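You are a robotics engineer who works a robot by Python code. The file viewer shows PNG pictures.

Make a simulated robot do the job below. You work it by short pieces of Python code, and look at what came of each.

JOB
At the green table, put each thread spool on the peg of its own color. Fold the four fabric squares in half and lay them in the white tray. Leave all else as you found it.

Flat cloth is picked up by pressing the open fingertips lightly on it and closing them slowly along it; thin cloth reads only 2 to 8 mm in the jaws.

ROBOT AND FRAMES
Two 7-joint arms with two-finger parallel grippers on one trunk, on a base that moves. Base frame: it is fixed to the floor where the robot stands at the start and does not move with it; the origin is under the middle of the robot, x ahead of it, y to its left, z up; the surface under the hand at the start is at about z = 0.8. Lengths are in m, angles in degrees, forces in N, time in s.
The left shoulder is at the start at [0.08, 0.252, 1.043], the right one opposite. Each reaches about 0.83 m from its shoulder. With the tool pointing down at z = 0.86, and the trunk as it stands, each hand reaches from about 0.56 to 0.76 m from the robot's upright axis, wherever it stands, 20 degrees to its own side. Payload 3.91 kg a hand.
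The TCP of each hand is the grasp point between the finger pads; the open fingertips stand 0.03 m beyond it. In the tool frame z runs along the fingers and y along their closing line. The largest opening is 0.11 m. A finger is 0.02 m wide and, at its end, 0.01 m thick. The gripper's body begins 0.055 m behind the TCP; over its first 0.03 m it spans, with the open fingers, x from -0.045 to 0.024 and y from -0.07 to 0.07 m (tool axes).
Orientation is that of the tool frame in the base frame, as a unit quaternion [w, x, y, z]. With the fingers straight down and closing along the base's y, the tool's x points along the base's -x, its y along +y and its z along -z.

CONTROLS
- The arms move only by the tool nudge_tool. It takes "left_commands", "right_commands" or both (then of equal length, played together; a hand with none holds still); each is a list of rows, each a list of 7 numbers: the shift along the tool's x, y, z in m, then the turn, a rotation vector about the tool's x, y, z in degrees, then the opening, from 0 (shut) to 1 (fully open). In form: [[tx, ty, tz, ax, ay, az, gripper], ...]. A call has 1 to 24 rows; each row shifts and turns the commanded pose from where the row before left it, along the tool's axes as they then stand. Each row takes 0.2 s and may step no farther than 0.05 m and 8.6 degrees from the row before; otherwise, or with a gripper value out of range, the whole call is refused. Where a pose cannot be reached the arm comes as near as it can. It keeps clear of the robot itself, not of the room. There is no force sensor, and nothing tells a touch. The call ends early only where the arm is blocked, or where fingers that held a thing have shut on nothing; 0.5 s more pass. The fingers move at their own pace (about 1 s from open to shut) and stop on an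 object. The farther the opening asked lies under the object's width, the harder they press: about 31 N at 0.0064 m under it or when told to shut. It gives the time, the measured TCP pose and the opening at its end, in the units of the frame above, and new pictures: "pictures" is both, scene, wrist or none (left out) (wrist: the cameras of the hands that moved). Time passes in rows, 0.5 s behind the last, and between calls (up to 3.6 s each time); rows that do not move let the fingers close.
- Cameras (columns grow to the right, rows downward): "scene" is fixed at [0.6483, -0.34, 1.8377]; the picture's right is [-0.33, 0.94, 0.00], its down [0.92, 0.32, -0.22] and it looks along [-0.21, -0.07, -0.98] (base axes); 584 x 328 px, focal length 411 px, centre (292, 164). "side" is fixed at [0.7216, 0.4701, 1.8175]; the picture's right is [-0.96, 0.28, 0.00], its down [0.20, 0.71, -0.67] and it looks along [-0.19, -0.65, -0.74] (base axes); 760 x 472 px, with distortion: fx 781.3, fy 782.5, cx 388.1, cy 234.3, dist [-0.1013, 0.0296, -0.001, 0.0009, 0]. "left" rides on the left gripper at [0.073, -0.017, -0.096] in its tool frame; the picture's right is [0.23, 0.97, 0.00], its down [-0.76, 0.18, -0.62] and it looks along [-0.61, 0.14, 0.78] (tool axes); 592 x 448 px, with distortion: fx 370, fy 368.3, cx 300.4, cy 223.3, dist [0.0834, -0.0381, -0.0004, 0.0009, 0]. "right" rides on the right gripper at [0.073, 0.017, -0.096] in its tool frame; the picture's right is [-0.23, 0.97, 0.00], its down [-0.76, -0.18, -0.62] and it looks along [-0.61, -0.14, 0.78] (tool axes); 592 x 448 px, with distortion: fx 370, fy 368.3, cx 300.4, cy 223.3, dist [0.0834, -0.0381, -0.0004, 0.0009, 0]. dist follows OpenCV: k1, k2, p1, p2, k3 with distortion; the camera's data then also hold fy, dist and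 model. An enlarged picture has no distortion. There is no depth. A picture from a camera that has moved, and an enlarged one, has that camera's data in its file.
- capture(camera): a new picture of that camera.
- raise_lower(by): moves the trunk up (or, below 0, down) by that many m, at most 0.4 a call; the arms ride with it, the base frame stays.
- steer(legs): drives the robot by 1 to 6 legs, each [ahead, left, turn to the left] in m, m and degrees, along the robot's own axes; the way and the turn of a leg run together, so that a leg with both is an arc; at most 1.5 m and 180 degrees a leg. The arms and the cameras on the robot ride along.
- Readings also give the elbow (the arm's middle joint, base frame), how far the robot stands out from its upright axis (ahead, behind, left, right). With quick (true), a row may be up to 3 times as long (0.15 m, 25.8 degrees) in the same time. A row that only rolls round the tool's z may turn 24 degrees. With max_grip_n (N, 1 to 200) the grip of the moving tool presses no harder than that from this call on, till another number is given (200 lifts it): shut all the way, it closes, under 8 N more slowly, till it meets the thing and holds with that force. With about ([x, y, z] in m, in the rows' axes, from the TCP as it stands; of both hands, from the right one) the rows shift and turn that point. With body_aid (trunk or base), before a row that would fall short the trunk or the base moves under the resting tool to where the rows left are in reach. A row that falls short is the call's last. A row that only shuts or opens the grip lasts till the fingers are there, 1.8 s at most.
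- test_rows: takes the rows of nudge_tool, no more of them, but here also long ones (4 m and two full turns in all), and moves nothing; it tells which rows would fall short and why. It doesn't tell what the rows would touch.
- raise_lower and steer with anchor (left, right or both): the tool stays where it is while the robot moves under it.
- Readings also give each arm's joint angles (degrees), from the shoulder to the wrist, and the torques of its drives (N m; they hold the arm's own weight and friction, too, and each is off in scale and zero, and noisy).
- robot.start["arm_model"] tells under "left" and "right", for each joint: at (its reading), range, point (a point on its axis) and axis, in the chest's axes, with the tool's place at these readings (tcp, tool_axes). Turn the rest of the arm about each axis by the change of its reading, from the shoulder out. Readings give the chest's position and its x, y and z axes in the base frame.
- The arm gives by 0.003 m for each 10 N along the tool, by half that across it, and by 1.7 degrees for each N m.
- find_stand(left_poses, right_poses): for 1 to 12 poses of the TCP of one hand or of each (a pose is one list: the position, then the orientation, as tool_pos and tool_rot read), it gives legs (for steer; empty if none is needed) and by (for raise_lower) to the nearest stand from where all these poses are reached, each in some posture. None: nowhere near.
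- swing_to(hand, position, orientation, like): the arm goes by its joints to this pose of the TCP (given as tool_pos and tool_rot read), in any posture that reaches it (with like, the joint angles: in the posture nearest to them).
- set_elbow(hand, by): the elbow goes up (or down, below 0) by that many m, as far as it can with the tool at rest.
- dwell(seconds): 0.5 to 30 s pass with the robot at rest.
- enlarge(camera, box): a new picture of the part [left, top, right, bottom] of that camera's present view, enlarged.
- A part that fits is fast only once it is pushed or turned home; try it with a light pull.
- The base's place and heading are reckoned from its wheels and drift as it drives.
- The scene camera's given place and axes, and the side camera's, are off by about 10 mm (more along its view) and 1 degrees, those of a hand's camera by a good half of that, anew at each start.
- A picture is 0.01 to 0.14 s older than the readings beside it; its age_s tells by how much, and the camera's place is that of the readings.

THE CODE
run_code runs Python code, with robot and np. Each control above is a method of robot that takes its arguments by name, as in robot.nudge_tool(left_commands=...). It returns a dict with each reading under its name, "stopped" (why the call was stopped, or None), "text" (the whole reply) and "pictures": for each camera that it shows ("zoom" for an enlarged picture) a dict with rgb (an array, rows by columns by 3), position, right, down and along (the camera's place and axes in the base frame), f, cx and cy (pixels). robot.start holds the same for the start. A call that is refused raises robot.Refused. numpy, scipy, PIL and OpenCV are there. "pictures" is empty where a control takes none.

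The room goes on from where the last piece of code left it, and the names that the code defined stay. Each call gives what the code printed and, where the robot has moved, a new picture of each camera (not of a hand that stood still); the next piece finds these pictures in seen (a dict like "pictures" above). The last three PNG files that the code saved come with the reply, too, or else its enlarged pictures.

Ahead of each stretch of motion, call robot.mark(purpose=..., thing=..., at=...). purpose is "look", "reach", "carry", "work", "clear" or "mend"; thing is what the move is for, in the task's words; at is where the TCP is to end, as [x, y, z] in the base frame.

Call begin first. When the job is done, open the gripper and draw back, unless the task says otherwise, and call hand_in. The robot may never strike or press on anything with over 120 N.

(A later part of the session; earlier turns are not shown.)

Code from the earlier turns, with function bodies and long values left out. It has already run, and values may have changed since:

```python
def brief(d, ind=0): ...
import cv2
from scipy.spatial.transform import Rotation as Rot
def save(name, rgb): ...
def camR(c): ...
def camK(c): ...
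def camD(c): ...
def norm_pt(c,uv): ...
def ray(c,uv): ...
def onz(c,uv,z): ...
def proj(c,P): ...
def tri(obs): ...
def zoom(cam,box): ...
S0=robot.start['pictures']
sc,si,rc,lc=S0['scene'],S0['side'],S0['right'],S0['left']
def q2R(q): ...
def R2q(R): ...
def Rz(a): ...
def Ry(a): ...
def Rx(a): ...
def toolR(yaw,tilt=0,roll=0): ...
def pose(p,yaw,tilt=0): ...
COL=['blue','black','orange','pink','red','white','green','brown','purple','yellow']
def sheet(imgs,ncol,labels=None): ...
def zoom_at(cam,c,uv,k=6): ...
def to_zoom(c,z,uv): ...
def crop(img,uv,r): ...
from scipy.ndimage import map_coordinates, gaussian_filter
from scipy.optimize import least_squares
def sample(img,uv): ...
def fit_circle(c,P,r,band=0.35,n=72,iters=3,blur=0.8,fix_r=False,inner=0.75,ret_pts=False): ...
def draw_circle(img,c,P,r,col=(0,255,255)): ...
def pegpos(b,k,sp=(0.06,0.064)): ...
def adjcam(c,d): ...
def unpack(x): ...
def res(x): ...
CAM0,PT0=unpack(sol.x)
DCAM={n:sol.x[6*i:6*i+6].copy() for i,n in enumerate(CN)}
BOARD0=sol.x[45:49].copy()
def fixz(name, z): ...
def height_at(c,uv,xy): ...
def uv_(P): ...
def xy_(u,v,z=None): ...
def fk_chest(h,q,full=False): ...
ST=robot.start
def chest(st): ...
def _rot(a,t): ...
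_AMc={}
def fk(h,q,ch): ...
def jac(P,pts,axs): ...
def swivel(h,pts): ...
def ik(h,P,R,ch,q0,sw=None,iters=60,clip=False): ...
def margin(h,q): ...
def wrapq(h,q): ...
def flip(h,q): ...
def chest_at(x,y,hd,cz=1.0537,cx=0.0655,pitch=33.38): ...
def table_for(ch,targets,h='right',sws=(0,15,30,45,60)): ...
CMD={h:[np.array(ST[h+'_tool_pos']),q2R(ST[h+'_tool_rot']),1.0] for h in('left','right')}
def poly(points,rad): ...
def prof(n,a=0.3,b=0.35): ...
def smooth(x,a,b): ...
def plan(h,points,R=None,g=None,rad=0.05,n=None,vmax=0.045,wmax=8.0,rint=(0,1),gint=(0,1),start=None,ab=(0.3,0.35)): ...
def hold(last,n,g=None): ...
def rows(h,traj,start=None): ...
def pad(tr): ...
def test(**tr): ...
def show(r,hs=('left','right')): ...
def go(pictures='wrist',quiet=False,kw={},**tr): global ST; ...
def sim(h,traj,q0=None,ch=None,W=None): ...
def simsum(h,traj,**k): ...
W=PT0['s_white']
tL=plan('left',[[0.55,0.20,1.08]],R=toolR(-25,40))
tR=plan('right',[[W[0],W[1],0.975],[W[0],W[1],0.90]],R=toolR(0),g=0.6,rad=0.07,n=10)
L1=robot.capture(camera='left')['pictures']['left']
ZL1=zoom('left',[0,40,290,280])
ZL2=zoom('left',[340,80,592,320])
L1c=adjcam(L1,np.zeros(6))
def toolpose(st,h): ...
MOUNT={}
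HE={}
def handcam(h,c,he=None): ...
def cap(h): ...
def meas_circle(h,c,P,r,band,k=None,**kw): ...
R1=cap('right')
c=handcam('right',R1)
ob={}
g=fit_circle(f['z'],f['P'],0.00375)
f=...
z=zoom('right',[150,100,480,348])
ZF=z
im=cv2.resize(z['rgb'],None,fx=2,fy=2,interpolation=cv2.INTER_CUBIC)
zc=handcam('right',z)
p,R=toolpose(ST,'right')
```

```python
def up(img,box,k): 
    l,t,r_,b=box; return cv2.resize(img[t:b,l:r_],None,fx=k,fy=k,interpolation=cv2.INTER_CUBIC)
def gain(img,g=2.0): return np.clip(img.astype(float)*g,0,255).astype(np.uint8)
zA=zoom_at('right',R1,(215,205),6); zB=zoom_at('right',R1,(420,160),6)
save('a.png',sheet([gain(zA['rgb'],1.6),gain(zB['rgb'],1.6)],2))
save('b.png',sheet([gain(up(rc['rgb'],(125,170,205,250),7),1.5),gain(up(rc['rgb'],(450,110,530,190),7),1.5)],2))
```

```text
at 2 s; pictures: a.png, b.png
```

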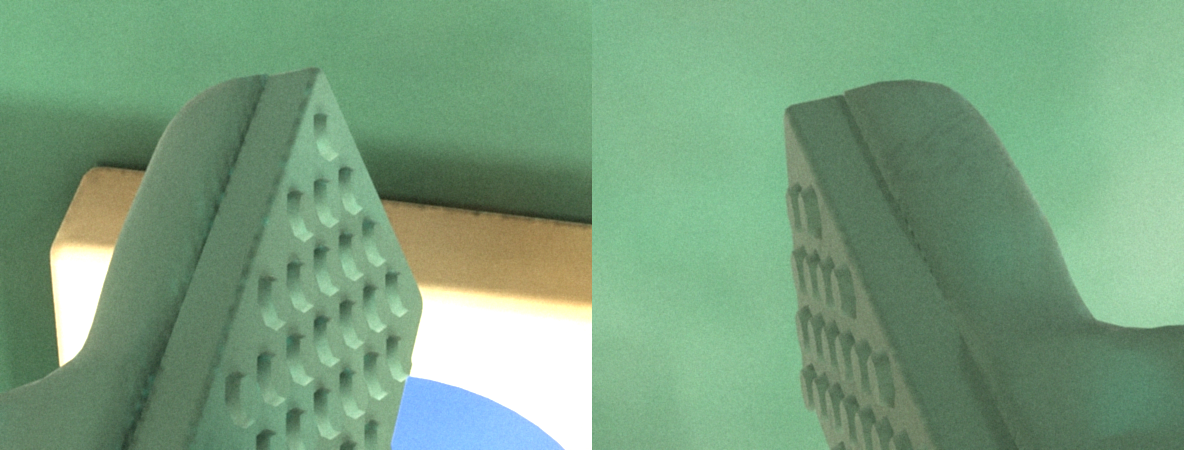

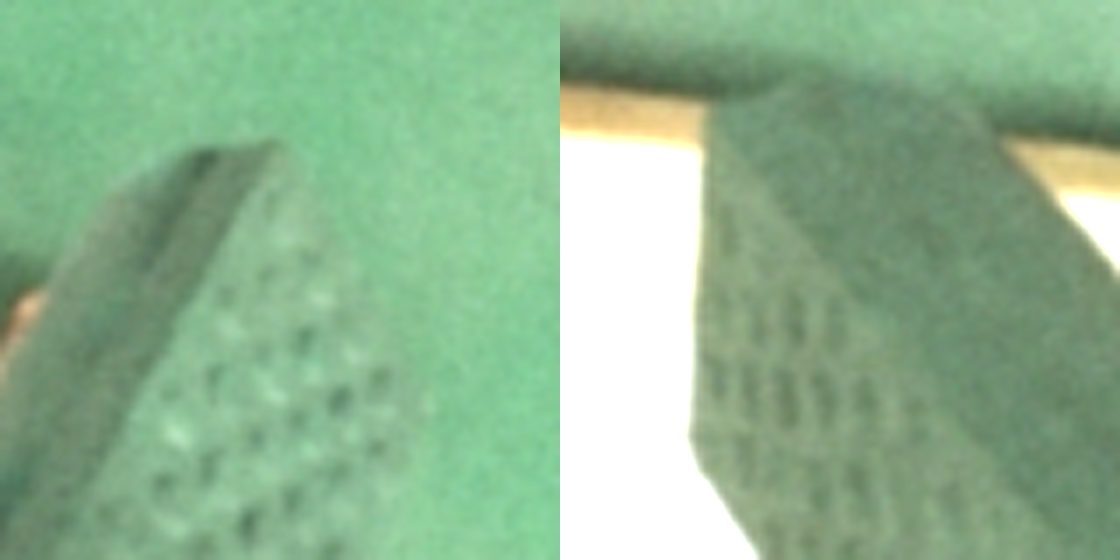

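```python
FO=[] # (direction in camera axes, sx, sy, opening)
def dcam(c,uv): return norm_pt(c,uv)[0]
FO+=[(dcam(zA,(319,66)),1,-1,0.066),(dcam(zA,(424,300)),-1,-1,0.066),(dcam(zB,(784.5-592,107)),1,1,0.066),(dcam(ZF,(920/2,312/2)),-1,1,0.066)]
FO+=[(dcam(rc,(125+278/7-.43,170+138/7-.43)),1,-1,0.11),(dcam(rc,(450+(706-560)/7-.43,110+105/7-.43)),1,1,0.11),(dcam(rc,(450+(689-560)/7-.43,110+442/7-.43)),-1,1,0.11)]
def fres(x,h='right',FO=FO):
    pc=MOUNT[h][0]+x[:3]; Rc=Rot.from_rotvec(x[3:6]).as_matrix()@MOUNT[h][1]; r=[]
    for d,sx,sy,w in FO:
        q=Rc.T@(np.array([sx*x[6],sy*(w/2+x[7]),0.03])-pc); r+=list((q[:2]/q[2]-d[:2])*370/0.5)
    return np.r_[r,x[:3]/0.005,(x[3:6]-HE[h][3:])/0.005,(x[6]-0.01)/0.002,x[7]/0.001]
s=least_squares(fres,np.r_[np.zeros(6),0.01,0]); print(s.x[:3]*1000,np.degrees(s.x[3:6]),s.x[6:]*1000,s.fun.round(1)); print(np.sqrt(np.diag(np.linalg.inv(s.jac.T@s.jac)))*1000)
print('from world',HE['right'][:3]*1000,np.degrees(HE['right'][3:]))
HF={'right':s.x[:6].copy()}
# where the fingers are seen by the fixed side camera
zs=fixz('side',zoom_at('side',si,(452,228),6)); im=zs['rgb'].copy(); p,R=toolpose(ST,'right')
for sy in(-1,1):
    for sx in (-1,1):
        for t in (0.033,0.043):
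            u=proj(zs,p+R@np.array([sx*0.01,sy*t,0.03]))[0]; cv2.circle(im,(int(u[0]),int(u[1])),2,(255,0,0),-1)
save('a.png',im)
```

```text
[ 2.7148 -3.2381  8.1549] [ 0.3404 -0.4283  0.3397] [9.5367 0.4582] [ 0.2 -0.4 -0.1  0.  -0.3 -0.9  0.2 -1.2 -0.1  0.4  0.4  0.8 -0.4  1.1  0.5 -0.6  1.6 -0.3  0.2  1.  -0.2  0.5]
[0.755  0.6801 0.7858 3.863  4.8439 2.5504 0.1084 0.2722]
from world [-1.7067 -0.3572  3.1322] [ 0.4125 -0.496   0.0466]
at 2 s; pictures: a.png
```

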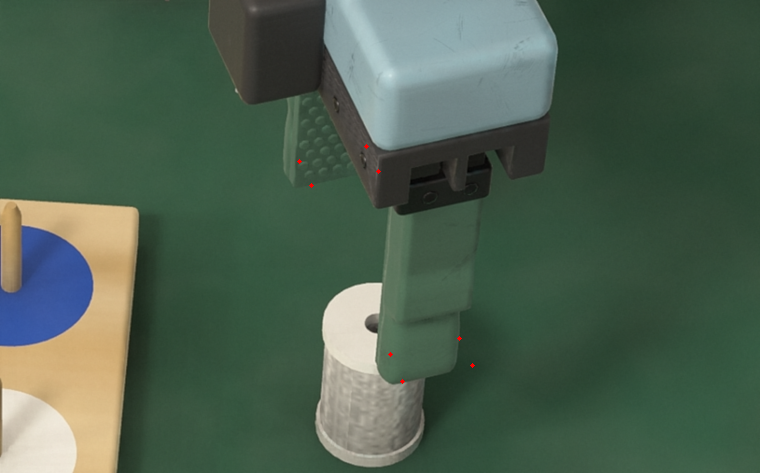

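```python
HE_world={h:HE[h].copy() for h in HE}
HE['right']=HF['right'].copy()
RS=0.01555
def spool3d(h,c,Pg,band=0.3):
    f=meas_circle(h,c,Pg,RS,band)
    if f is None: return None
    f2=fit_circle(f['z'],f['P'],f['r'],band=0.1,n=120) or f
    cp=np.array(f['z']['position']); f2['P3']=cp+(f2['P']-cp)*RS/f2['r']; f2['z']=f['z']; return f2
c=handcam('right',R1)
f=spool3d('right',R1,onz(c,(300.5,134.5),0.839)); print(f['P3'],f['frac'],f['rms'],f['P3']-PT0['s_white'])
Pw=f['P3']
GD=0.002  # TCP this far below the spool's top
tgt=Pw-[0,0,GD]
tR=plan('right',[[tgt[0],tgt[1],0.882],tgt],rad=0.01,g=0.5,n=4)
tR+=hold(tR[-1],1,g=0.0)
simsum('right',tR)
r=go(right=tR,kw=dict(max_grip_n=14))
```

```text
[ 0.3754 -0.3442  0.8389] 0.9916666666666667 0.1064550678280152 [-0.0058 -0.0032 -0.0053]
right 5 rows ok True min margin 11 max elbow v 0.577 min elbow z 1.199 end [  6. 124.  10. 133. 100. -55.  51.] [ 0.194 -0.525  1.199]
right [ 0.3751 -0.3443  0.8367] err mm [-0.3 -0.1 -0.2] deg [ 0.23 -0.11  0.23] w 0.0305 q [6.1, 123.6, 10.2, 133.3, 99.8, -55.0, 51.2] elbow [0.1928, -0.526, 1.1979] [0.024 0.568]
t 5.3 stopped None chest [0.0633, 0.0, 1.0542] base [-0.0021, 0.0003, -0.0] out [0.6, 0.32, 0.57, 0.61]
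at 5 s; pictures: scene, right, side, 101_zoom.png
```

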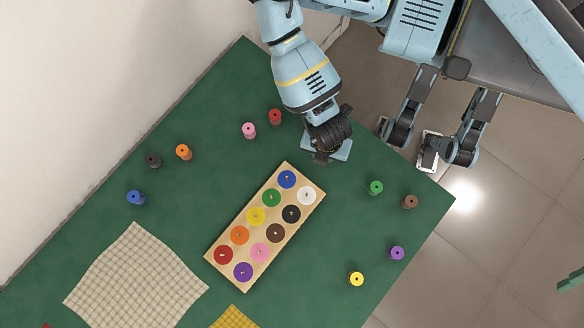

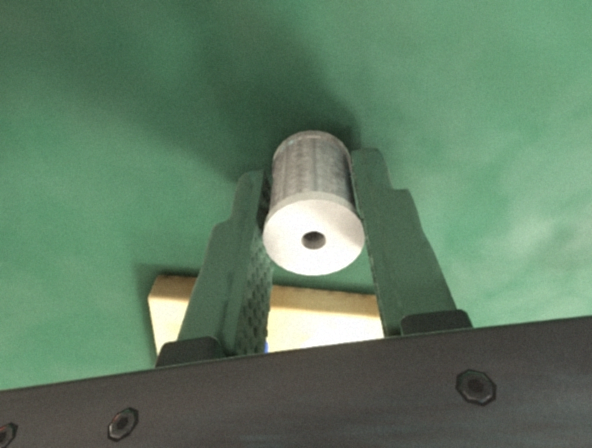

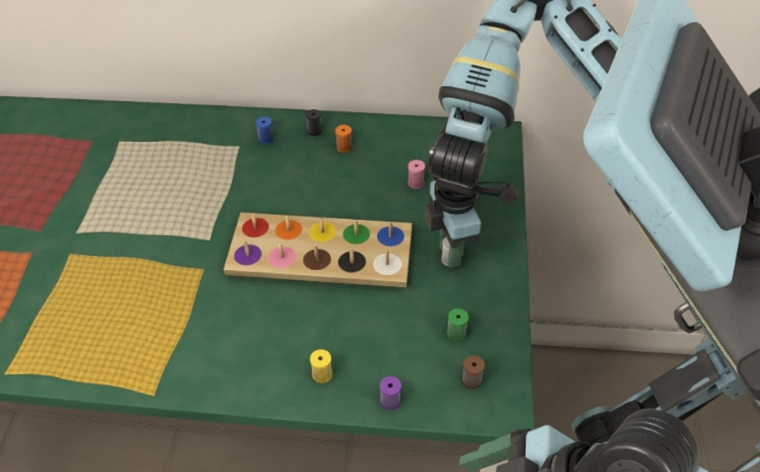

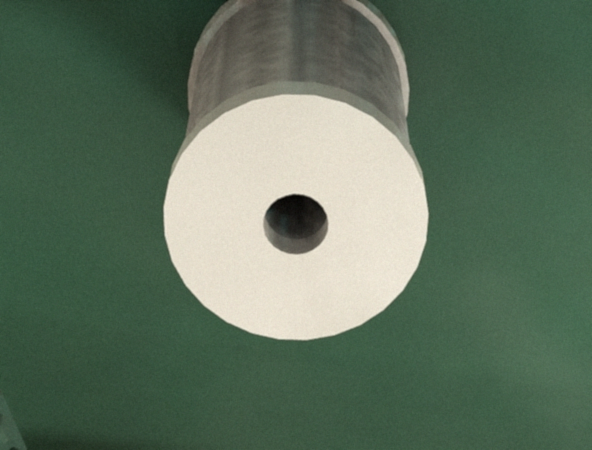

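```python
HS=0.044
def bottom_arc(z,Pb,band=0.0025,half=55):
    img=gaussian_filter(z['rgb'].astype(np.float32),(0.8,0.8,0)); Pb=np.array(Pb,float)
    cp=np.array(z['position']); a0=np.arctan2(*(cp-Pb)[[1,0]]); n=45
    th=a0+np.radians(np.linspace(-half,half,n)); D=np.c_[np.cos(th),np.sin(th),0*th]
    s=RS+np.linspace(-band,band,81); pts=Pb+D[:,None]*s[None,:,None]
    v=sample(img,proj(z,pts.reshape(-1,3)).reshape(n,-1,2)); g=np.nan_to_num(np.linalg.norm(np.gradient(v,axis=1),axis=2)); g=gaussian_filter(g,(0,1.0))
    rr=s[g.argmax(1)]; E=(Pb+D*rr[:,None])[:,:2]
    sol=least_squares(lambda x:(np.linalg.norm(E-x,axis=1)-RS)*1000,Pb[:2],loss='cauchy',f_scale=0.15)
    return np.r_[sol.x,Pb[2]],np.mean(np.abs(sol.fun)<0.25)
def held(h,c,Pg=None):
    p,R=toolpose(ST,h); Pg=p+[0,0,GD] if Pg is None else Pg
    z=handcam(h,zoom_at(h,c,proj(handcam(h,c),Pg-[0,0,0.02])[0],2.5))
    f=fit_circle(z,Pg,RS,band=0.2); f=fit_circle(z,f['P'],f['r'],band=0.1,n=120)
    cp=np.array(z['position']); T=cp+(f['P']-cp)*RS/f['r']
    B,fr=bottom_arc(z,T-[0,0,HS])
    im=z['rgb'].copy(); draw_circle(im,z,T,RS,(255,0,0)); draw_circle(im,z,B,RS,(0,0,255))
    print('held top-tcp mm',((T-p)*1000).round(2),'fit',round(f['frac'],2),'bottom-top',((B-T)*1000).round(2),'fit',round(fr,2))
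    return T,B,im
R2=cap('right'); T_,B_,im=held('right',R2); print(T_); save('a.png',im)
OFF=Pw-PT0['s_white']      # arm frame minus survey frame
pk=PT0['p_white']+OFF
p0=CMD['right'][0]; inhand=T_-p0
hov=pk+[0,0,0.034+0.012+HS]-inhand
robot.mark(purpose='carry',thing='white thread spool to the white peg',at=list(map(float,pk+[0,0,HS]-inhand)))
tR=plan('right',[[p0[0],p0[1],0.925],[hov[0],hov[1],0.925],hov],rad=[0.04,0.025],vmax=0.04)
simsum('right',tR)
r=go(right=tR)
```

```text
held top-tcp mm [-0.17 -0.25  2.44] fit 0.85 bottom-top [ -0.17   0.37 -44.  ] fit 1.0
[ 0.3749 -0.3446  0.8391]
right 7 rows ok True min margin 11 max elbow v 0.578 min elbow z 1.202 end [ -3. 133.  24. 109. 119. -62.  34.] [ 0.241 -0.486  1.219]
right [ 0.4865 -0.3518  0.8993] err mm [-0.2 -0.3  0.5] deg [ 0.   -0.11  0.23] w 0.0305 q [-2.7, 132.9, 24.0, 109.0, 118.5, -62.6, 34.2] elbow [0.2409, -0.4881, 1.2178] [0.056 0.516]
t 7.2 stopped None chest [0.0632, 0.0, 1.0542] base [-0.0021, 0.0003, -0.0] out [0.6, 0.32, 0.57, 0.57]
at 7 s; pictures: scene, right, side, a.png
```

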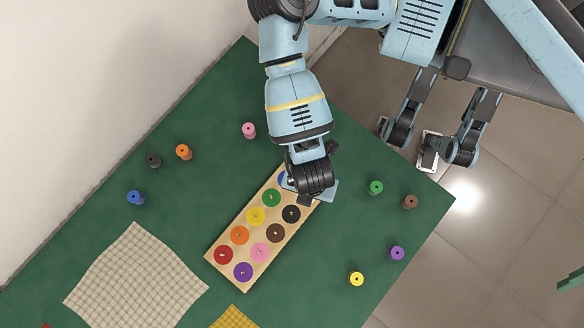

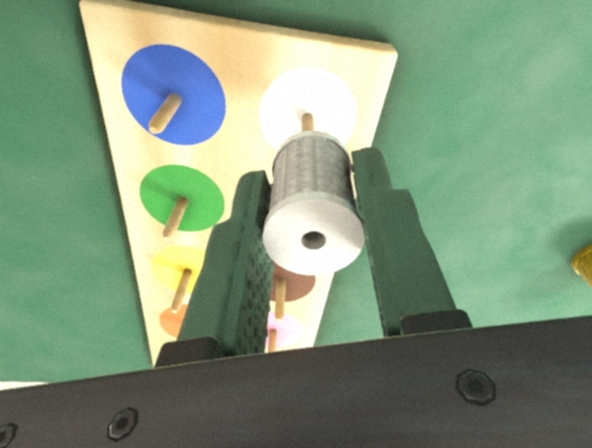

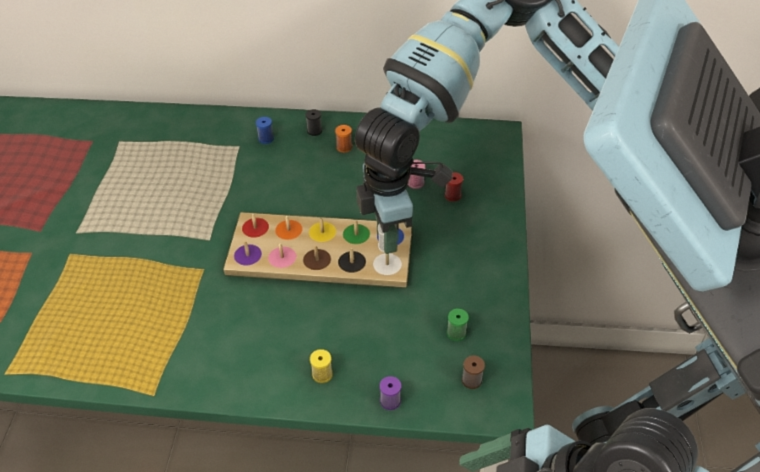

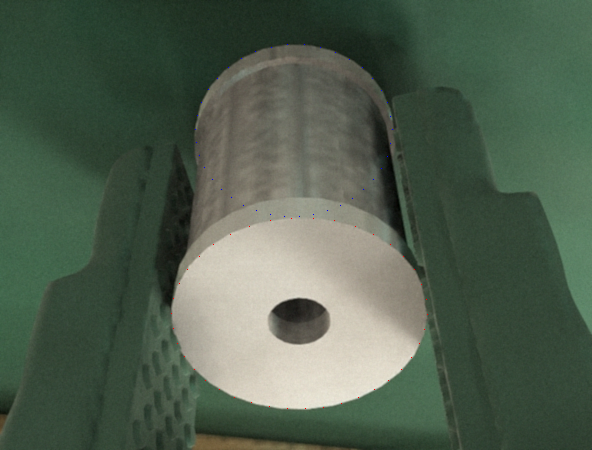

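```python
RDK=0.024
PLACED=[]
def board_fit(h,c,b0,band=0.25,verbose=True):
    cc=handcam(h,c); cp=np.array(cc['position']); data=[]
    for k in COL:
        P=pegpos(b0,k); uv=proj(cc,P)[0]
        if np.dot(P-cp,cc['along'])<0.05 or not(-10<uv[0]<600 and -15<uv[1]<330): continue
        f=meas_circle(h,c,P,RDK,band,n=96,ret_pts=True)
        if f is None or f['frac']<0.3 or abs(f['r']/RDK-1)>0.05: continue
        E=np.c_[f['E'],np.full(len(f['E']),P[2])]; d=E-cp
        data.append((k,d/np.linalg.norm(d,axis=1,keepdims=True),f))
    def rs(x):
        Rt=Rot.from_rotvec([x[4],x[5],0]).as_matrix(); o=np.array(x[:3]); nrm=Rt[:,2]; r=[]
        for k,d,f in data:
            Pk=o+Rt@(pegpos(x[:4],k)-o); X=cp+d*((o-cp)@nrm/(d@nrm))[:,None]
            r+=list((np.linalg.norm(X-Pk,axis=1)-RDK)/(0.0002*np.linalg.norm(Pk-cp)/0.2)/2)
        return np.r_[r,x[4:6]/0.004,(x[3]-b0[3])/1.5,(x[2]-b0[2])/0.004]
    s=least_squares(rs,np.r_[b0,0,0],loss='soft_l1',x_scale=[1e-3,1e-3,1e-3,.3,.005,.005]); x=s.x
    Rt=Rot.from_rotvec([x[4],x[5],0]).as_matrix()
    pegs={k:x[:3]+Rt@(pegpos(x[:4],k)-x[:3]) for k in COL}
    if verbose: print('board',x[:4],'tilt',np.degrees(x[4:]).round(2),'discs',[(k,round(f['frac'],2)) for k,d,f in data],'rms',round(np.sqrt(np.mean(s.fun**2)),2))
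    return x[:4].copy(),pegs,Rt[:,2]
BOARD=BOARD0.copy(); BOARD[:3]+=OFF
R3=cap('right'); T_,B_,im=held('right',R3)
b,pegs,nz=board_fit('right',R3,BOARD); print(BOARD)
tip=pegs['white']+0.034*nz
print('tip - spool bottom (mm)',((tip-B_)*1000).round(2),' base - top',((pegs['white']-T_)*1000).round(2))
z=handcam('right',zoom_at('right',R3,(308,130),3)); im2=z['rgb'].copy(); draw_circle(im2,z,pegs['white'],RDK,(255,0,0)); draw_circle(im2,z,pegs['white'],0.003,(255,0,0));  draw_circle(im2,z,B_,RS,(0,0,255))
zs=zoom_at('side',si,(388,245),6)
save('a.png',sheet([im,im2],2)); save('b.png',zs['rgb'])
```

```text
held top-tcp mm [ 0.04 -0.25  2.51] fit 0.74 bottom-top [ -0.09   0.23 -44.  ] fit 0.93
board [  0.5864  -0.4268   0.8104 -21.4739] tilt [ 0.07 -0.09] discs [('blue', np.float64(1.0)), ('black', np.float64(0.3)), ('orange', np.float64(0.42)), ('white', np.float64(0.74)), ('green', np.float64(0.91)), ('brown', np.float64(0.4)), ('yellow', np.float64(0.55))] rms 2.02
[  0.5865  -0.4251   0.811  -21.2212]
tip - spool bottom (mm) [ -0.05  -1.28 -13.5 ]  base - top [ -0.08  -1.01 -91.5 ]
at 7 s; pictures: a.png, b.png
```

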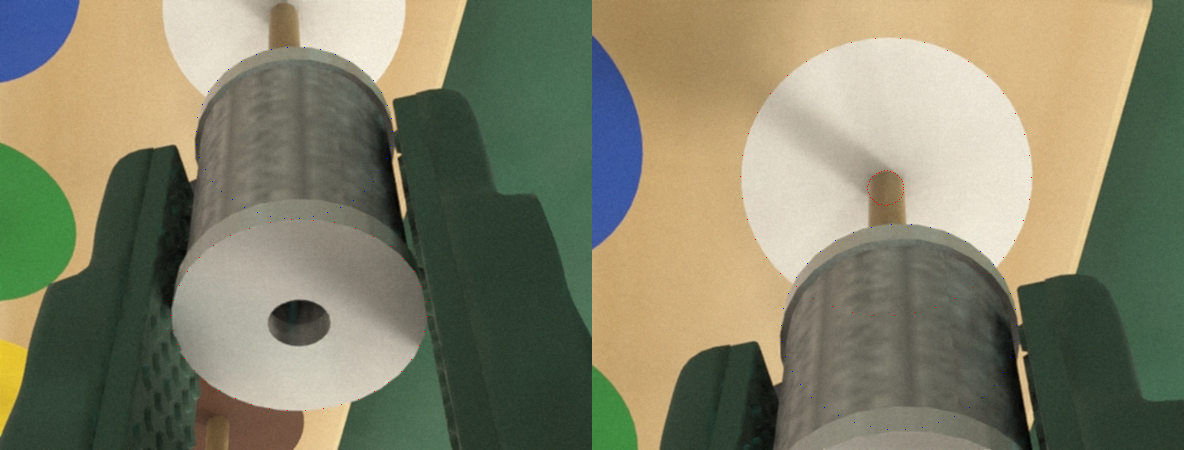

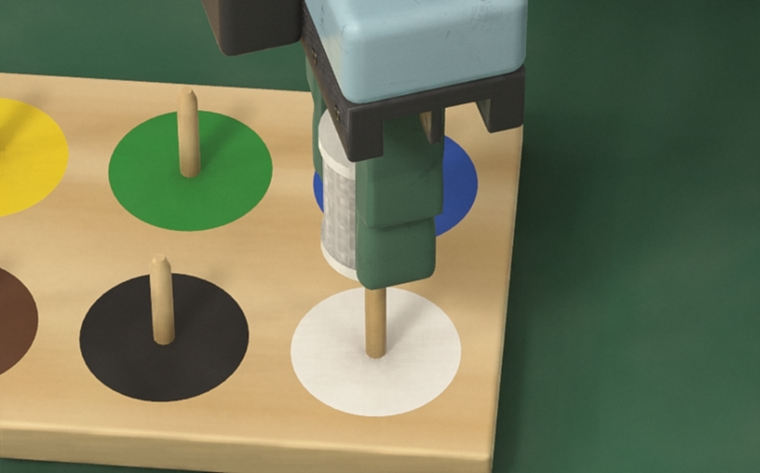

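```python
def insert_traj(h,tip,B,gap=0.0003):
    p,R,g=CMD[h]; d=tip-B; dz=d[2]-0.034+gap; tr=[]
    for zz in (d[2]+0.008,d[2]+0.002,d[2]-0.005,d[2]-0.015,d[2]-0.026,dz+0.002,dz):
        tr.append([p+[d[0],d[1],min(zz,0)],R,g])
    return tr
r=go(right=insert_traj('right',tip,B_))
R4=cap('right'); T_,B_,im=held('right',R4)
b2,pegs2,nz2=board_fit('right',R4,b)
print('base - bottom',((pegs2['white']-B_)*1000).round(2), ST['right_joint torques'])
save('a.png',im); save('b.png',zoom_at('side',si,(388,245),6)['rgb'])
```

```text
right [ 0.4866 -0.3532  0.8517] err mm [-0.1 -0.4  0.1] deg [ 0.11 -0.11  0.11] w 0.0305 q [-8.5, 133.1, 22.8, 109.5, 114.4, -56.4, 36.1] elbow [0.2579, -0.4872, 1.201] [0.071 0.509]
t 9.0 stopped None chest [0.0633, 0.0, 1.0542] base [-0.0021, 0.0003, -0.0] out [0.6, 0.32, 0.57, 0.57]
held top-tcp mm [-0.14 -0.2   2.43] fit 0.66 bottom-top [ -0.06   0.27 -44.  ] fit 0.24
board [  0.5859  -0.4266   0.8103 -21.4308] tilt [0.14 0.02] discs [('blue', np.float64(0.95)), ('black', np.float64(0.33)), ('white', np.float64(0.53)), ('green', np.float64(0.73))] rms 0.74
base - bottom [-0.56  0.19  0.35] [15.37, 6.28, 4.77, -3.81, 0.19, 0.09, 0.11]
at 9 s; pictures: scene, right, side, a.png, b.png
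```

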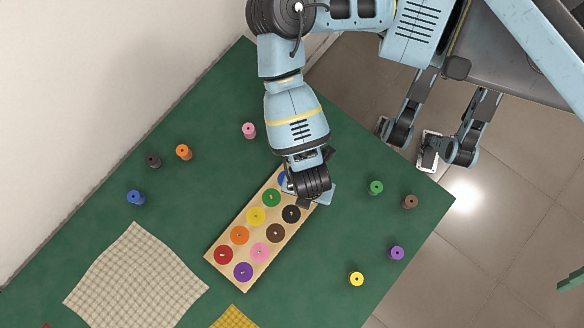

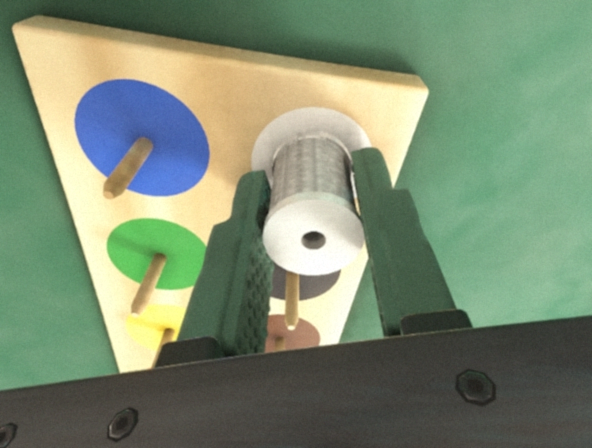

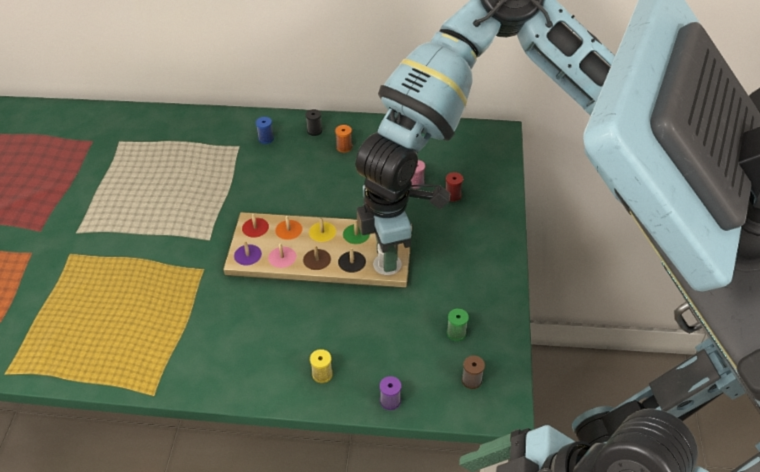

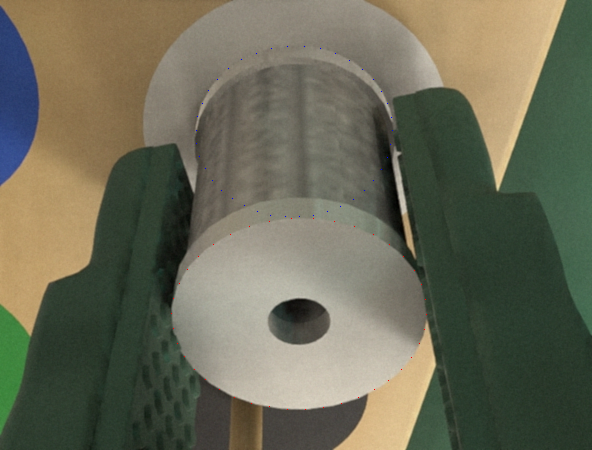

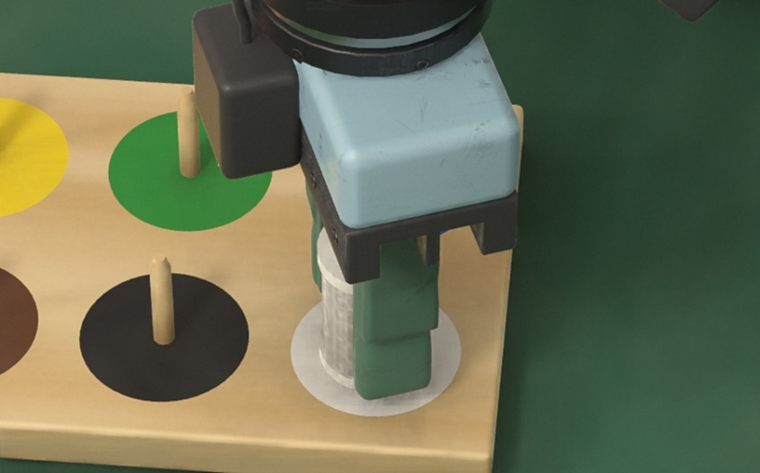

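```python
BOARD=b2.copy(); PLACED.append('white')
def ik_lim(h,P,R,ch,q0,iters=40):
    q=np.array(q0,float); rg=_AMc[h][5]+np.array([1.5,-1.5])
    for it in range(iters):
        p,r,pts,axs=fk(h,q,ch); e=np.r_[P-p,0.3*Rot.from_matrix(R@r.T).as_rotvec()]
        if np.abs(e).max()<5e-5: break
        J=jac(p,pts,axs); J[3:]*=0.3
        for rep in range(3):
            dq=J.T@np.linalg.solve(J@J.T+2e-5*np.eye(6),e)
            blk=((q<=rg[:,0]+1e-6)&(dq<0))|((q>=rg[:,1]-1e-6)&(dq>0))
            if not blk.any(): break
            J[:,blk]=0
        dq*=min(1,0.15/max(np.abs(dq).max(),1e-9)); q=np.clip(q+np.degrees(dq),rg[:,0],rg[:,1])
    return q,np.abs(e).max()<1e-3,pts
def sim(h,traj,q0=None,ch=None):
    q=np.array(ST[h+'_joint angles'] if q0 is None else q0,float); ch=ch or chest(ST); out=[]
    for P,R,g in traj:
        q,ok,pts=ik_lim(h,P,R,ch,q); out.append((q.copy(),ok,pts[3],margin(h,q).min()))
    return out
def simseq(stand,seq,q0,start,verbose=True):
    ch=chest_at(*stand); q=q0; cur=start; worst=[]
    for k,y1,y2,tl in seq:
        S=PT0['s_'+k]+OFF; Pp=pegpos(BOARD,k)+[0,0,HS]
        t1=plan('right',[[*cur[0][:2],0.93],[S[0],S[1],0.93],S],R=toolR(y1,tl),start=cur,rint=(0.15,0.8))
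        t2=plan('right',[[S[0],S[1],0.93],[Pp[0],Pp[1],0.93],Pp],R=toolR(y2,tl),start=t1[-1],rint=(0.15,0.8)); cur=t2[-1]
        s=k.ljust(7)
        for t in (t1,t2):
            o=sim('right',t,q,ch); q=o[-1][0]
            s+=' | ok %d m%3.0f v%.3f z%.2f %s'%(all(x[1] for x in o),min(x[3] for x in o),max(uv_(x[2])[1] for x in o),o[-1][2][2],q.round(0).astype(int))
        if verbose: print(s)
    return q
def stand_for(su,sv,hd):
    s=xy_(su,sv)-(Rz(hd)@[0.082,-0.252,0])[:2]; return (s[0],s[1],hd)
def after_steer(stand,P,R):
    b=ST['robot x, y, heading']; Rr=Rz(stand[2]-b[2]); return [np.array([stand[0],stand[1],0])+Rr@(P-[b[0],b[1],0]),Rr@R,0.5]
P1=CMD['right'][0]+[0,0,0.07]; q1=sim('right',plan('right',[P1]))[-1][0]
for su,sv,hd in [(-0.115,0.31,20),(-0.115,0.31,12)]:
    stn=stand_for(su,sv,hd); print(np.round(stn,3),uv_(stn[:2]))
    seq=[('green',0,0,-8),('brown',0,0,0),('purple',0,0,0),('yellow',0,0,0),('red',-20,-20,0),('pink',-20,-20,0),('orange',-30,-30,0),('black',-75,-45,12),('blue',-50,-50,24)]
    simseq(stn,seq,q1,after_steer(stn,P1,CMD['right'][1]))
```

```text
[-0.007 -0.026 20.   ] [-0.3428  0.1746]
green   | ok 1 m  7 v0.444 z1.22 [  4 130  12 137 110 -52  72] | ok 1 m  7 v0.550 z1.14 [ 48 108 -31 105 107 -78  25]
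brown   | ok 1 m  2 v0.550 z1.24 [ -7 146  29 136 104 -45  94] | ok 1 m  2 v0.515 z1.12 [ 13 105   8  97 103 -75  29]
purple  | ok 1 m  3 v0.514 z1.21 [-15 144  30 110 116 -52  68] | ok 1 m  3 v0.428 z1.12 [-24 121  27  58 123 -73   4]
yellow  | ok 1 m  9 v0.413 z1.18 [-19 138  29  93 120 -59  47] | ok 1 m  9 v0.551 z1.09 [ 52  99 -28  96  98 -81  22]
red     | ok 1 m  2 v0.617 z1.17 [ 91 141 -85 134  97 -61  33] | ok 1 m  2 v0.616 z0.98 [  89   67  -31   57   64 -104   20]
pink    | ok 1 m  2 v0.613 z1.17 [ 86 132 -81 119 104 -61  25] | ok 1 m  2 v0.613 z0.97 [  78   71  -28   80   73 -105   39]
orange  | ok 1 m  2 v0.591 z1.12 [ 78 111 -72  73 113 -71  11] | ok 1 m  3 v0.591 z0.98 [  63   76  -14   79   75 -103   42]
black   | ok 1 m  3 v0.567 z1.09 [ 65 103 -58  56 104 -67  52] | ok 1 m 24 v0.578 z1.10 [ 51 100 -25 120  83 -79  93]
blue    | ok 1 m 24 v0.568 z1.00 [ 54  81  -7  42  64 -71  25] | ok 1 m  5 v0.571 z1.20 [ 55 122 -45 139  70 -62 112]
[ 0.024 -0.005 12.   ] [-0.3217  0.1442]
green   | ok 1 m  7 v0.444 z1.24 [ -1 138  19 137 113 -48  70] | ok 1 m  7 v0.551 z1.13 [ 23 108  -5 105 107 -79  25]
brown   | ok 1 m  2 v0.551 z1.21 [-16 146  42 136 100 -52  96] | ok 1 m  2 v0.516 z1.12 [ -9 110  30  97 103 -75  29]
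purple  | ok 1 m  2 v0.514 z1.18 [-24 146  44 110 110 -59  71] | ok 1 m  2 v0.435 z1.11 [-32 126  42  58 118 -75   6]
yellow  | ok 1 m  7 v0.420 z1.16 [-27 140  43  93 113 -64  50] | ok 1 m  7 v0.554 z1.08 [ -1  98  29  96  96 -83  22]
red     | ok 1 m  2 v0.639 z0.97 [ -39   46   80  134   83 -101   33] | ok 1 m  2 v0.639 z1.05 [-53 114  84  57  93 -89  23]
pink    | ok 1 m  4 v0.638 z0.99 [-39  56  79 119  83 -98  27] | ok 1 m  4 v0.638 z1.05 [-50 110  81  80  93 -88  41]
orange  | ok 1 m  9 v0.606 z1.03 [-41  79  77  73  87 -91  14] | ok 1 m  9 v0.606 z1.05 [-49 103  80  79  92 -88  44]
black   | ok 1 m 15 v0.578 z1.04 [-45  88  76  56  82 -80  53] | ok 1 m 14 v0.595 z1.05 [-45  94  77 120  78 -89  91]
blue    | ok 1 m 13 v0.579 z1.04 [-53 101  77  42  87 -62  27] | ok 1 m  5 v0.609 z1.02 [-42  78  74 139  63 -95  98]
at 9 s; pictures: none, as the robot has not moved
```

```python
print(ST['t'], ST['right_tool_pos'], ST['right_width'])
def simseq(stand,seq,q0,start,verbose=True):
    ch=chest_at(*stand); q=q0; cur=start
    for k,y1,y2,tl in seq:
        S=PT0['s_'+k]+OFF; Pp=pegpos(BOARD,k)+[0,0,HS]
        t1=plan('right',[[*cur[0][:2],0.93],[S[0],S[1],0.93],S],R=toolR(y1,tl),start=cur,rint=(0.15,0.8))
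        t2=plan('right',[[S[0],S[1],0.93],[Pp[0],Pp[1],0.93],Pp],R=toolR(y2,tl),start=t1[-1],rint=(0.15,0.8)); cur=t2[-1]
        s=k.ljust(7)
        for t in (t1,t2):
            o=sim('right',t,q,ch); dq=np.abs(np.diff([q]+[x[0] for x in o],axis=0)).max(); q=o[-1][0]
            s+=' | ok %d m%3.0f dq%3.0f v%.3f z%.2f %s'%(all(x[1] for x in o),min(x[3] for x in o),dq,max(uv_(x[2])[1] for x in o),o[-1][2][2],q.round(0).astype(int))
        if verbose: print(s)
    return q
for su,sv,hd in [(-0.115,0.31,20),(-0.115,0.31,12),(-0.115,0.33,12)]:
    stn=stand_for(su,sv,hd); print(np.round(stn,3),uv_(stn[:2]))
    seq=[('red',-20,-20,0),('pink',-20,-20,0),('orange',-30,-30,0),('black',-75,-45,12),('blue',-50,-60,22),('yellow',-10,-10,0),('purple',-10,-10,0),('brown',-10,-10,0),('green',-10,-10,-6)]
    simseq(stn,seq,q1,after_steer(stn,P1,CMD['right'][1]))
```

```text
9.0 [0.4866, -0.3532, 0.8517] 0.0305
[-0.007 -0.026 20.   ] [-0.3428  0.1746]
red     | ok 1 m  2 dq 21 v0.617 z1.17 [ 91 141 -85 134  97 -61  33] | ok 1 m  2 dq 23 v0.616 z0.98 [  89   67  -31   57   64 -104   20]
pink    | ok 1 m  2 dq 19 v0.613 z1.17 [ 86 132 -81 119 104 -61  25] | ok 1 m  2 dq 20 v0.613 z0.97 [  78   71  -28   80   73 -105   39]
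orange  | ok 1 m  2 dq 11 v0.591 z1.12 [ 78 111 -72  73 113 -71  11] | ok 1 m  3 dq 15 v0.591 z0.98 [  63   76  -14   79   75 -103   42]
black   | ok 1 m  3 dq 13 v0.567 z1.09 [ 65 103 -58  56 104 -67  52] | ok 1 m 24 dq 12 v0.578 z1.10 [ 51 100 -25 120  83 -79  93]
blue    | ok 1 m 24 dq 27 v0.567 z1.00 [ 63  78  -6  38  57 -76  21] | ok 1 m  2 dq 35 v0.598 z1.00 [ -30   71   66  136   64 -104  105]
yellow  | ok 1 m  2 dq  7 v0.597 z1.08 [-43 124  68  93  97 -79  64] | ok 1 m 13 dq  7 v0.555 z1.03 [-30  86  66  96  88 -92  32]
purple  | ok 1 m 12 dq  8 v0.555 z1.09 [-41 128  67 110  96 -77  85] | ok 1 m 19 dq 10 v0.449 z1.07 [-42 113  67  58 100 -84  19]
brown   | ok 1 m  8 dq 12 v0.484 z1.10 [-38 125  66 136  91 -77 108] | ok 1 m  8 dq  8 v0.524 z1.05 [-32  94  64  97  92 -88  41]
green   | ok 1 m  5 dq  8 v0.527 z1.07 [-35 104  63 139  95 -82  91] | ok 1 m  4 dq  8 v0.572 z1.02 [ -27   80   65  106   90 -100   38]
[ 0.024 -0.005 12.   ] [-0.3217  0.1442]
red     | ok 1 m  6 dq 21 v0.606 z1.20 [ 80 135 -77 134  99 -56  32] | ok 1 m  6 dq 30 v0.605 z1.12 [-25 124  27  57 125 -72  17]
pink    | ok 1 m 16 dq 37 v0.610 z1.18 [ 77 127 -72 119 104 -60  25] | ok 1 m 16 dq 33 v0.610 z1.15 [-15 122  24  80 117 -68  36]
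orange  | ok 1 m  2 dq 23 v0.592 z0.96 [   5   72   50   73   69 -104   11] | ok 1 m  2 dq  7 v0.592 z1.10 [-17 109  36  79 105 -77  42]
black   | ok 1 m 17 dq  6 v0.577 z1.03 [  7  86  29  56  76 -83  52] | ok 1 m  5 dq 12 v0.583 z1.08 [  3  99  25 120  82 -82  92]
blue    | ok 1 m 16 dq 15 v0.575 z1.07 [-30 107  31  38 113 -56  23] | ok 1 m  2 dq 20 v0.597 z0.99 [ -10   77   46  136   63 -105  105]
yellow  | ok 1 m  4 dq  8 v0.597 z1.12 [-34 136  54  93 106 -70  62] | ok 1 m 12 dq  7 v0.555 z1.06 [-16  96  47  96  93 -86  32]
purple  | ok 1 m  7 dq  7 v0.555 z1.15 [-31 140  54 110 103 -66  84] | ok 1 m  7 dq 10 v0.444 z1.09 [-37 123  53  58 110 -79  18]
brown   | ok 1 m  8 dq 12 v0.481 z1.16 [-26 138  53 136  96 -64 108] | ok 1 m  8 dq  8 v0.521 z1.09 [-20 105  46  97  98 -81  40]
green   | ok 1 m  5 dq  8 v0.528 z1.12 [-22 117  47 139  98 -72  90] | ok 1 m  5 dq  8 v0.574 z1.04 [-10  89  44 106  93 -95  38]
[ 0.017 -0.024 12.   ] [-0.3217  0.1642]
red     | ok 1 m  7 dq 22 v0.625 z1.20 [ 78 134 -74 137  98 -56  37] | ok 1 m  7 dq 28 v0.624 z1.12 [-26 126  28  57 126 -72  19]
pink    | ok 1 m 17 dq 35 v0.629 z1.18 [ 76 126 -69 121 103 -60  29] | ok 1 m 17 dq 29 v0.629 z1.15 [-16 124  26  80 118 -67  38]
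orange  | ok 1 m  2 dq 28 v0.610 z0.96 [   8   72   47   77   69 -105   15] | ok 1 m  2 dq  7 v0.610 z1.11 [-16 112  34  80 108 -75  44]
black   | ok 1 m 17 dq  6 v0.598 z1.01 [ 14  84  26  61  72 -86  55] | ok 1 m  5 dq 11 v0.600 z1.12 [  2 106  23 119  85 -76  96]
blue    | ok 1 m 20 dq 14 v0.592 z1.08 [-25 107  26  44 110 -55  28] | ok 1 m  2 dq 21 v0.607 z1.00 [  -1   81   35  136   65 -104  109]
yellow  | ok 1 m  6 dq  9 v0.606 z1.14 [-33 140  51  90 110 -68  62] | ok 1 m  7 dq  7 v0.565 z1.08 [-13  99  40  97  96 -83  35]
purple  | ok 1 m  2 dq  7 v0.565 z1.16 [-29 146  51 107 107 -63  83] | ok 1 m  2 dq 10 v0.446 z1.10 [-36 126  49  57 113 -77  19]
brown   | ok 1 m  3 dq 12 v0.483 z1.18 [-23 144  50 133  99 -59 107] | ok 1 m  3 dq  8 v0.527 z1.11 [-18 109  42  97 101 -77  42]
green   | ok 1 m  7 dq  8 v0.533 z1.15 [-19 124  44 137 101 -66  91] | ok 1 m  7 dq  8 v0.585 z1.06 [ -6  93  38 107  96 -92  41]
at 9 s; pictures: none, as the robot has not moved
```

```python
def sync(r):
    global ST
    ST=r
    for h in('left','right'):
        CMD[h][0]=np.array(r[h+'_tool_pos']); CMD[h][1]=q2R(r[h+'_tool_rot'])
def steer_to(x,y,hd,**kw):
    b=ST['robot x, y, heading']; d=Rz(-b[2])@np.array([x-b[0],y-b[1],0]); 
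    return [float(d[0]),float(d[1]),float(hd-b[2])]
p0=CMD['right'][0].copy()
robot.mark(purpose='clear',thing='white thread spool',at=[float(p0[0]),float(p0[1]),0.925])
t=hold(CMD['right'],1,g=0.38); t+=plan('right',[[p0[0],p0[1],0.925]],start=t[-1],vmax=0.03)
r=go(right=t,pictures=None)
S=PT0['s_red']+OFF
robot.mark(purpose='reach',thing='red thread spool',at=list(map(float,S)))
r=robot.steer(legs=[steer_to(0.021,-0.015,12)]); print(r['text']); sync(r)
```

```text
right [ 0.4866 -0.352   0.9252] err mm [-0.1  0.8  0.2] deg [ 0.11 -0.11  0.11] w 0.0415 q [0.5, 133.3, 24.2, 108.1, 121.1, -65.6, 32.7] elbow [0.2321, -0.4859, 1.2279] [0.047 0.517]
t 10.6 stopped None chest [0.0633, 0.0002, 1.054] base [-0.0021, 0.0003, -0.0] out [0.6, 0.32, 0.57, 0.57]
t: 12.1
left_tool_pos: [0.5186, 0.3005, 1.08]
left_tool_rot: [0.341, 0.103, 0.934, -0.038]
left_width: 0.11
left_joint angles: [136.5, 52.3, -72.8, 113.3, 84.0, -80.1, 38.4]
left_joint torques: [15.21, -2.56, 7.74, -1.9, -0.32, 0.65, 0.08]
left_elbow: [0.2091, 0.5372, 1.1031]
right_tool_pos: [0.574, -0.2532, 0.9249]
right_tool_rot: [0.0, -0.108, 0.994, 0.0]
right_width: 0.0415
right_joint angles: [0.5, 133.2, 24.1, 108.2, 121.1, -65.6, 32.7]
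right_joint torques: [14.81, 6.07, 4.47, -4.71, 0.17, -0.07, 0.09]
right_elbow: [0.3528, -0.4378, 1.227]
trunk travel left (down, up): [-0.305, 0.21]
robot x, y, heading: [0.0249, -0.014, 12.3]
stands out: [0.6, 0.32, 0.57, 0.57]
chest position: [0.0855, 0.0011, 1.0541]
chest axes: [[0.8159, 0.178, -0.5501], [-0.2132, 0.977, -0.0001], [0.5375, 0.1174, 0.8351]]
at 12 s; pictures: scene, right, left, side
```

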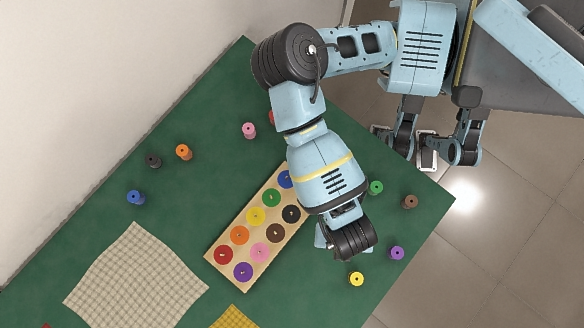

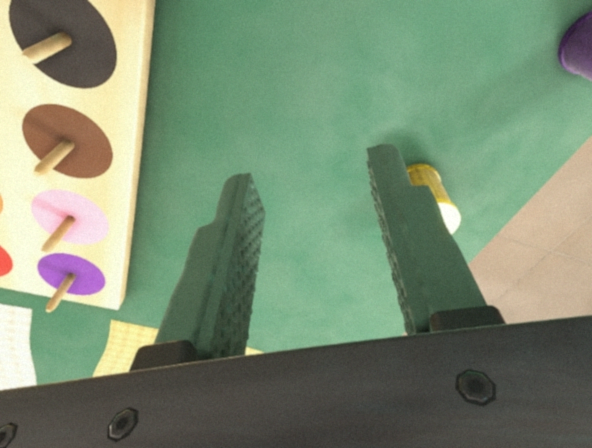

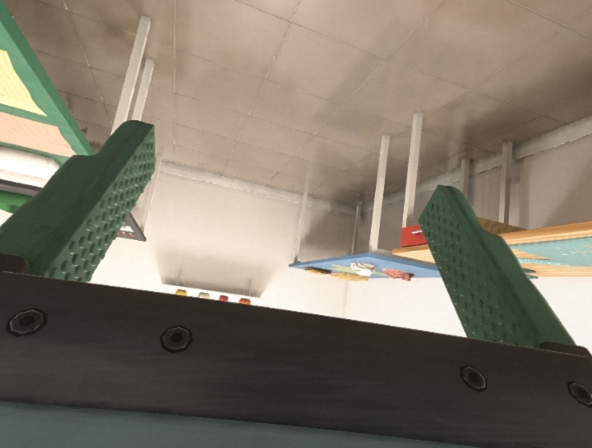

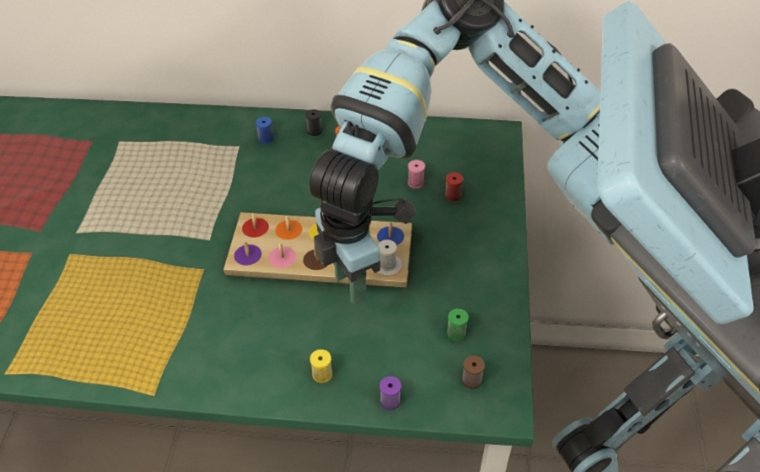

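```python
R5=cap('right'); b,pegs,nz=board_fit('right',R5,BOARD,band=0.35); print(BOARD)
BOARD=b.copy()
def survey2arm(P):
    return BOARD[:3]+Rz(BOARD[3]-BOARD0[3])@(np.array(P)-BOARD0[:3])
OFF=BOARD[:3]-BOARD0[:3]; print(OFF)
bb=ST['robot x, y, heading']
for seq in ([('yellow',0,0,0),('purple',0,-10,0),('brown',0,-10,0),('green',0,-10,-6),('red',-20,-20,0),('pink',-20,-20,0),('orange',-30,-30,0),('black',-75,-45,12),('blue',-50,-60,22)],
            [('yellow',0,0,0),('purple',0,-10,0),('brown',0,-10,0),('green',0,-10,-6),('pink',-20,-20,0),('red',-20,-20,0),('orange',-30,-30,0),('blue',-50,-60,22),('black',-75,-45,12)]):
    simseq(bb,seq,np.array(ST['right_joint angles']),CMD['right']); print()
```

```text
board [  0.5879  -0.4249   0.8099 -21.2251] tilt [ 0.11 -0.11] discs [('black', np.float64(0.75)), ('pink', np.float64(0.97)), ('brown', np.float64(0.96)), ('purple', np.float64(0.96))] rms 0.17
[  0.5859  -0.4266   0.8103 -21.4308]
[-0.0044 -0.003  -0.0064]
yellow  | ok 1 m  2 dq  8 v0.409 z1.18 [-23 146  34  93 121 -58  47] | ok 1 m  2 dq  6 v0.552 z1.11 [  9 104  12  97 102 -76  23]
purple  | ok 1 m  2 dq  9 v0.552 z1.17 [-25 146  46 110 109 -60  72] | ok 1 m  2 dq 10 v0.438 z1.11 [-32 126  43  59 117 -75  18]
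brown   | ok 1 m  2 dq 12 v0.476 z1.20 [-19 145  45 135  99 -55  97] | ok 1 m  2 dq  7 v0.520 z1.11 [-11 109  33  98 102 -76  41]
green   | ok 1 m  5 dq  8 v0.527 z1.16 [-13 125  37 139 101 -64  80] | ok 1 m  5 dq  8 v0.578 z1.04 [  7  89  27 107  94 -95  40]
red     | ok 1 m  2 dq 37 v0.645 z0.97 [ -37   46   79  136   83 -102   35] | ok 1 m  2 dq 12 v0.644 z1.05 [-52 114  83  59  93 -88  25]
pink    | ok 1 m  3 dq 12 v0.644 z0.98 [-38  56  79 120  83 -99  29] | ok 1 m  4 dq  8 v0.644 z1.06 [-49 110  80  81  93 -87  43]
orange  | ok 1 m  8 dq  6 v0.614 z1.02 [-40  78  76  75  86 -91  16] | ok 1 m  9 dq  6 v0.614 z1.05 [-47 103  78  80  93 -88  46]
black   | ok 1 m 15 dq  5 v0.588 z1.04 [-43  87  74  59  81 -80  55] | ok 1 m 14 dq 11 v0.602 z1.05 [-43  95  75 120  78 -89  93]
blue    | ok 1 m 14 dq 14 v0.584 z1.04 [-52 101  75  42  88 -64  28] | ok 1 m  7 dq 16 v0.609 z1.03 [-40  82  72 137  67 -98 110]

yellow  | ok 1 m  2 dq  8 v0.409 z1.18 [-23 146  34  93 121 -58  47] | ok 1 m  2 dq  6 v0.552 z1.11 [  9 104  12  97 102 -76  23]
purple  | ok 1 m  2 dq  9 v0.552 z1.17 [-25 146  46 110 109 -60  72] | ok 1 m  2 dq 10 v0.438 z1.11 [-32 126  43  59 117 -75  18]
brown   | ok 1 m  2 dq 12 v0.476 z1.20 [-19 145  45 135  99 -55  97] | ok 1 m  2 dq  7 v0.520 z1.11 [-11 109  33  98 102 -76  41]
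green   | ok 1 m  5 dq  8 v0.527 z1.16 [-13 125  37 139 101 -64  80] | ok 1 m  5 dq  8 v0.578 z1.04 [  7  89  27 107  94 -95  40]
pink    | ok 1 m  2 dq 33 v0.642 z0.98 [ -35   55   77  120   82 -100   29] | ok 1 m  3 dq  8 v0.642 z1.06 [-47 110  77  81  94 -87  43]
red     | ok 1 m  2 dq  9 v0.645 z0.97 [ -39   46   80  136   83 -101   35] | ok 1 m  2 dq 12 v0.645 z1.05 [-53 114  84  59  93 -89  25]
orange  | ok 1 m  9 dq  6 v0.614 z1.03 [-42  78  77  75  87 -91  16] | ok 1 m  9 dq  6 v0.614 z1.05 [-49 103  81  80  92 -88  46]
blue    | ok 1 m 11 dq  8 v0.549 z1.04 [-55 101  80  42  87 -65  28] | ok 1 m  7 dq 16 v0.609 z1.03 [-45  82  76 137  67 -98 110]
black   | ok 1 m  7 dq 14 v0.619 z1.04 [-45  87  76  59  81 -80  55] | ok 1 m 14 dq 11 v0.602 z1.05 [-45  95  78 120  78 -89  93]
at 12 s; pictures: 133_zoom.png, 134_zoom.png, 135_zoom.png
```

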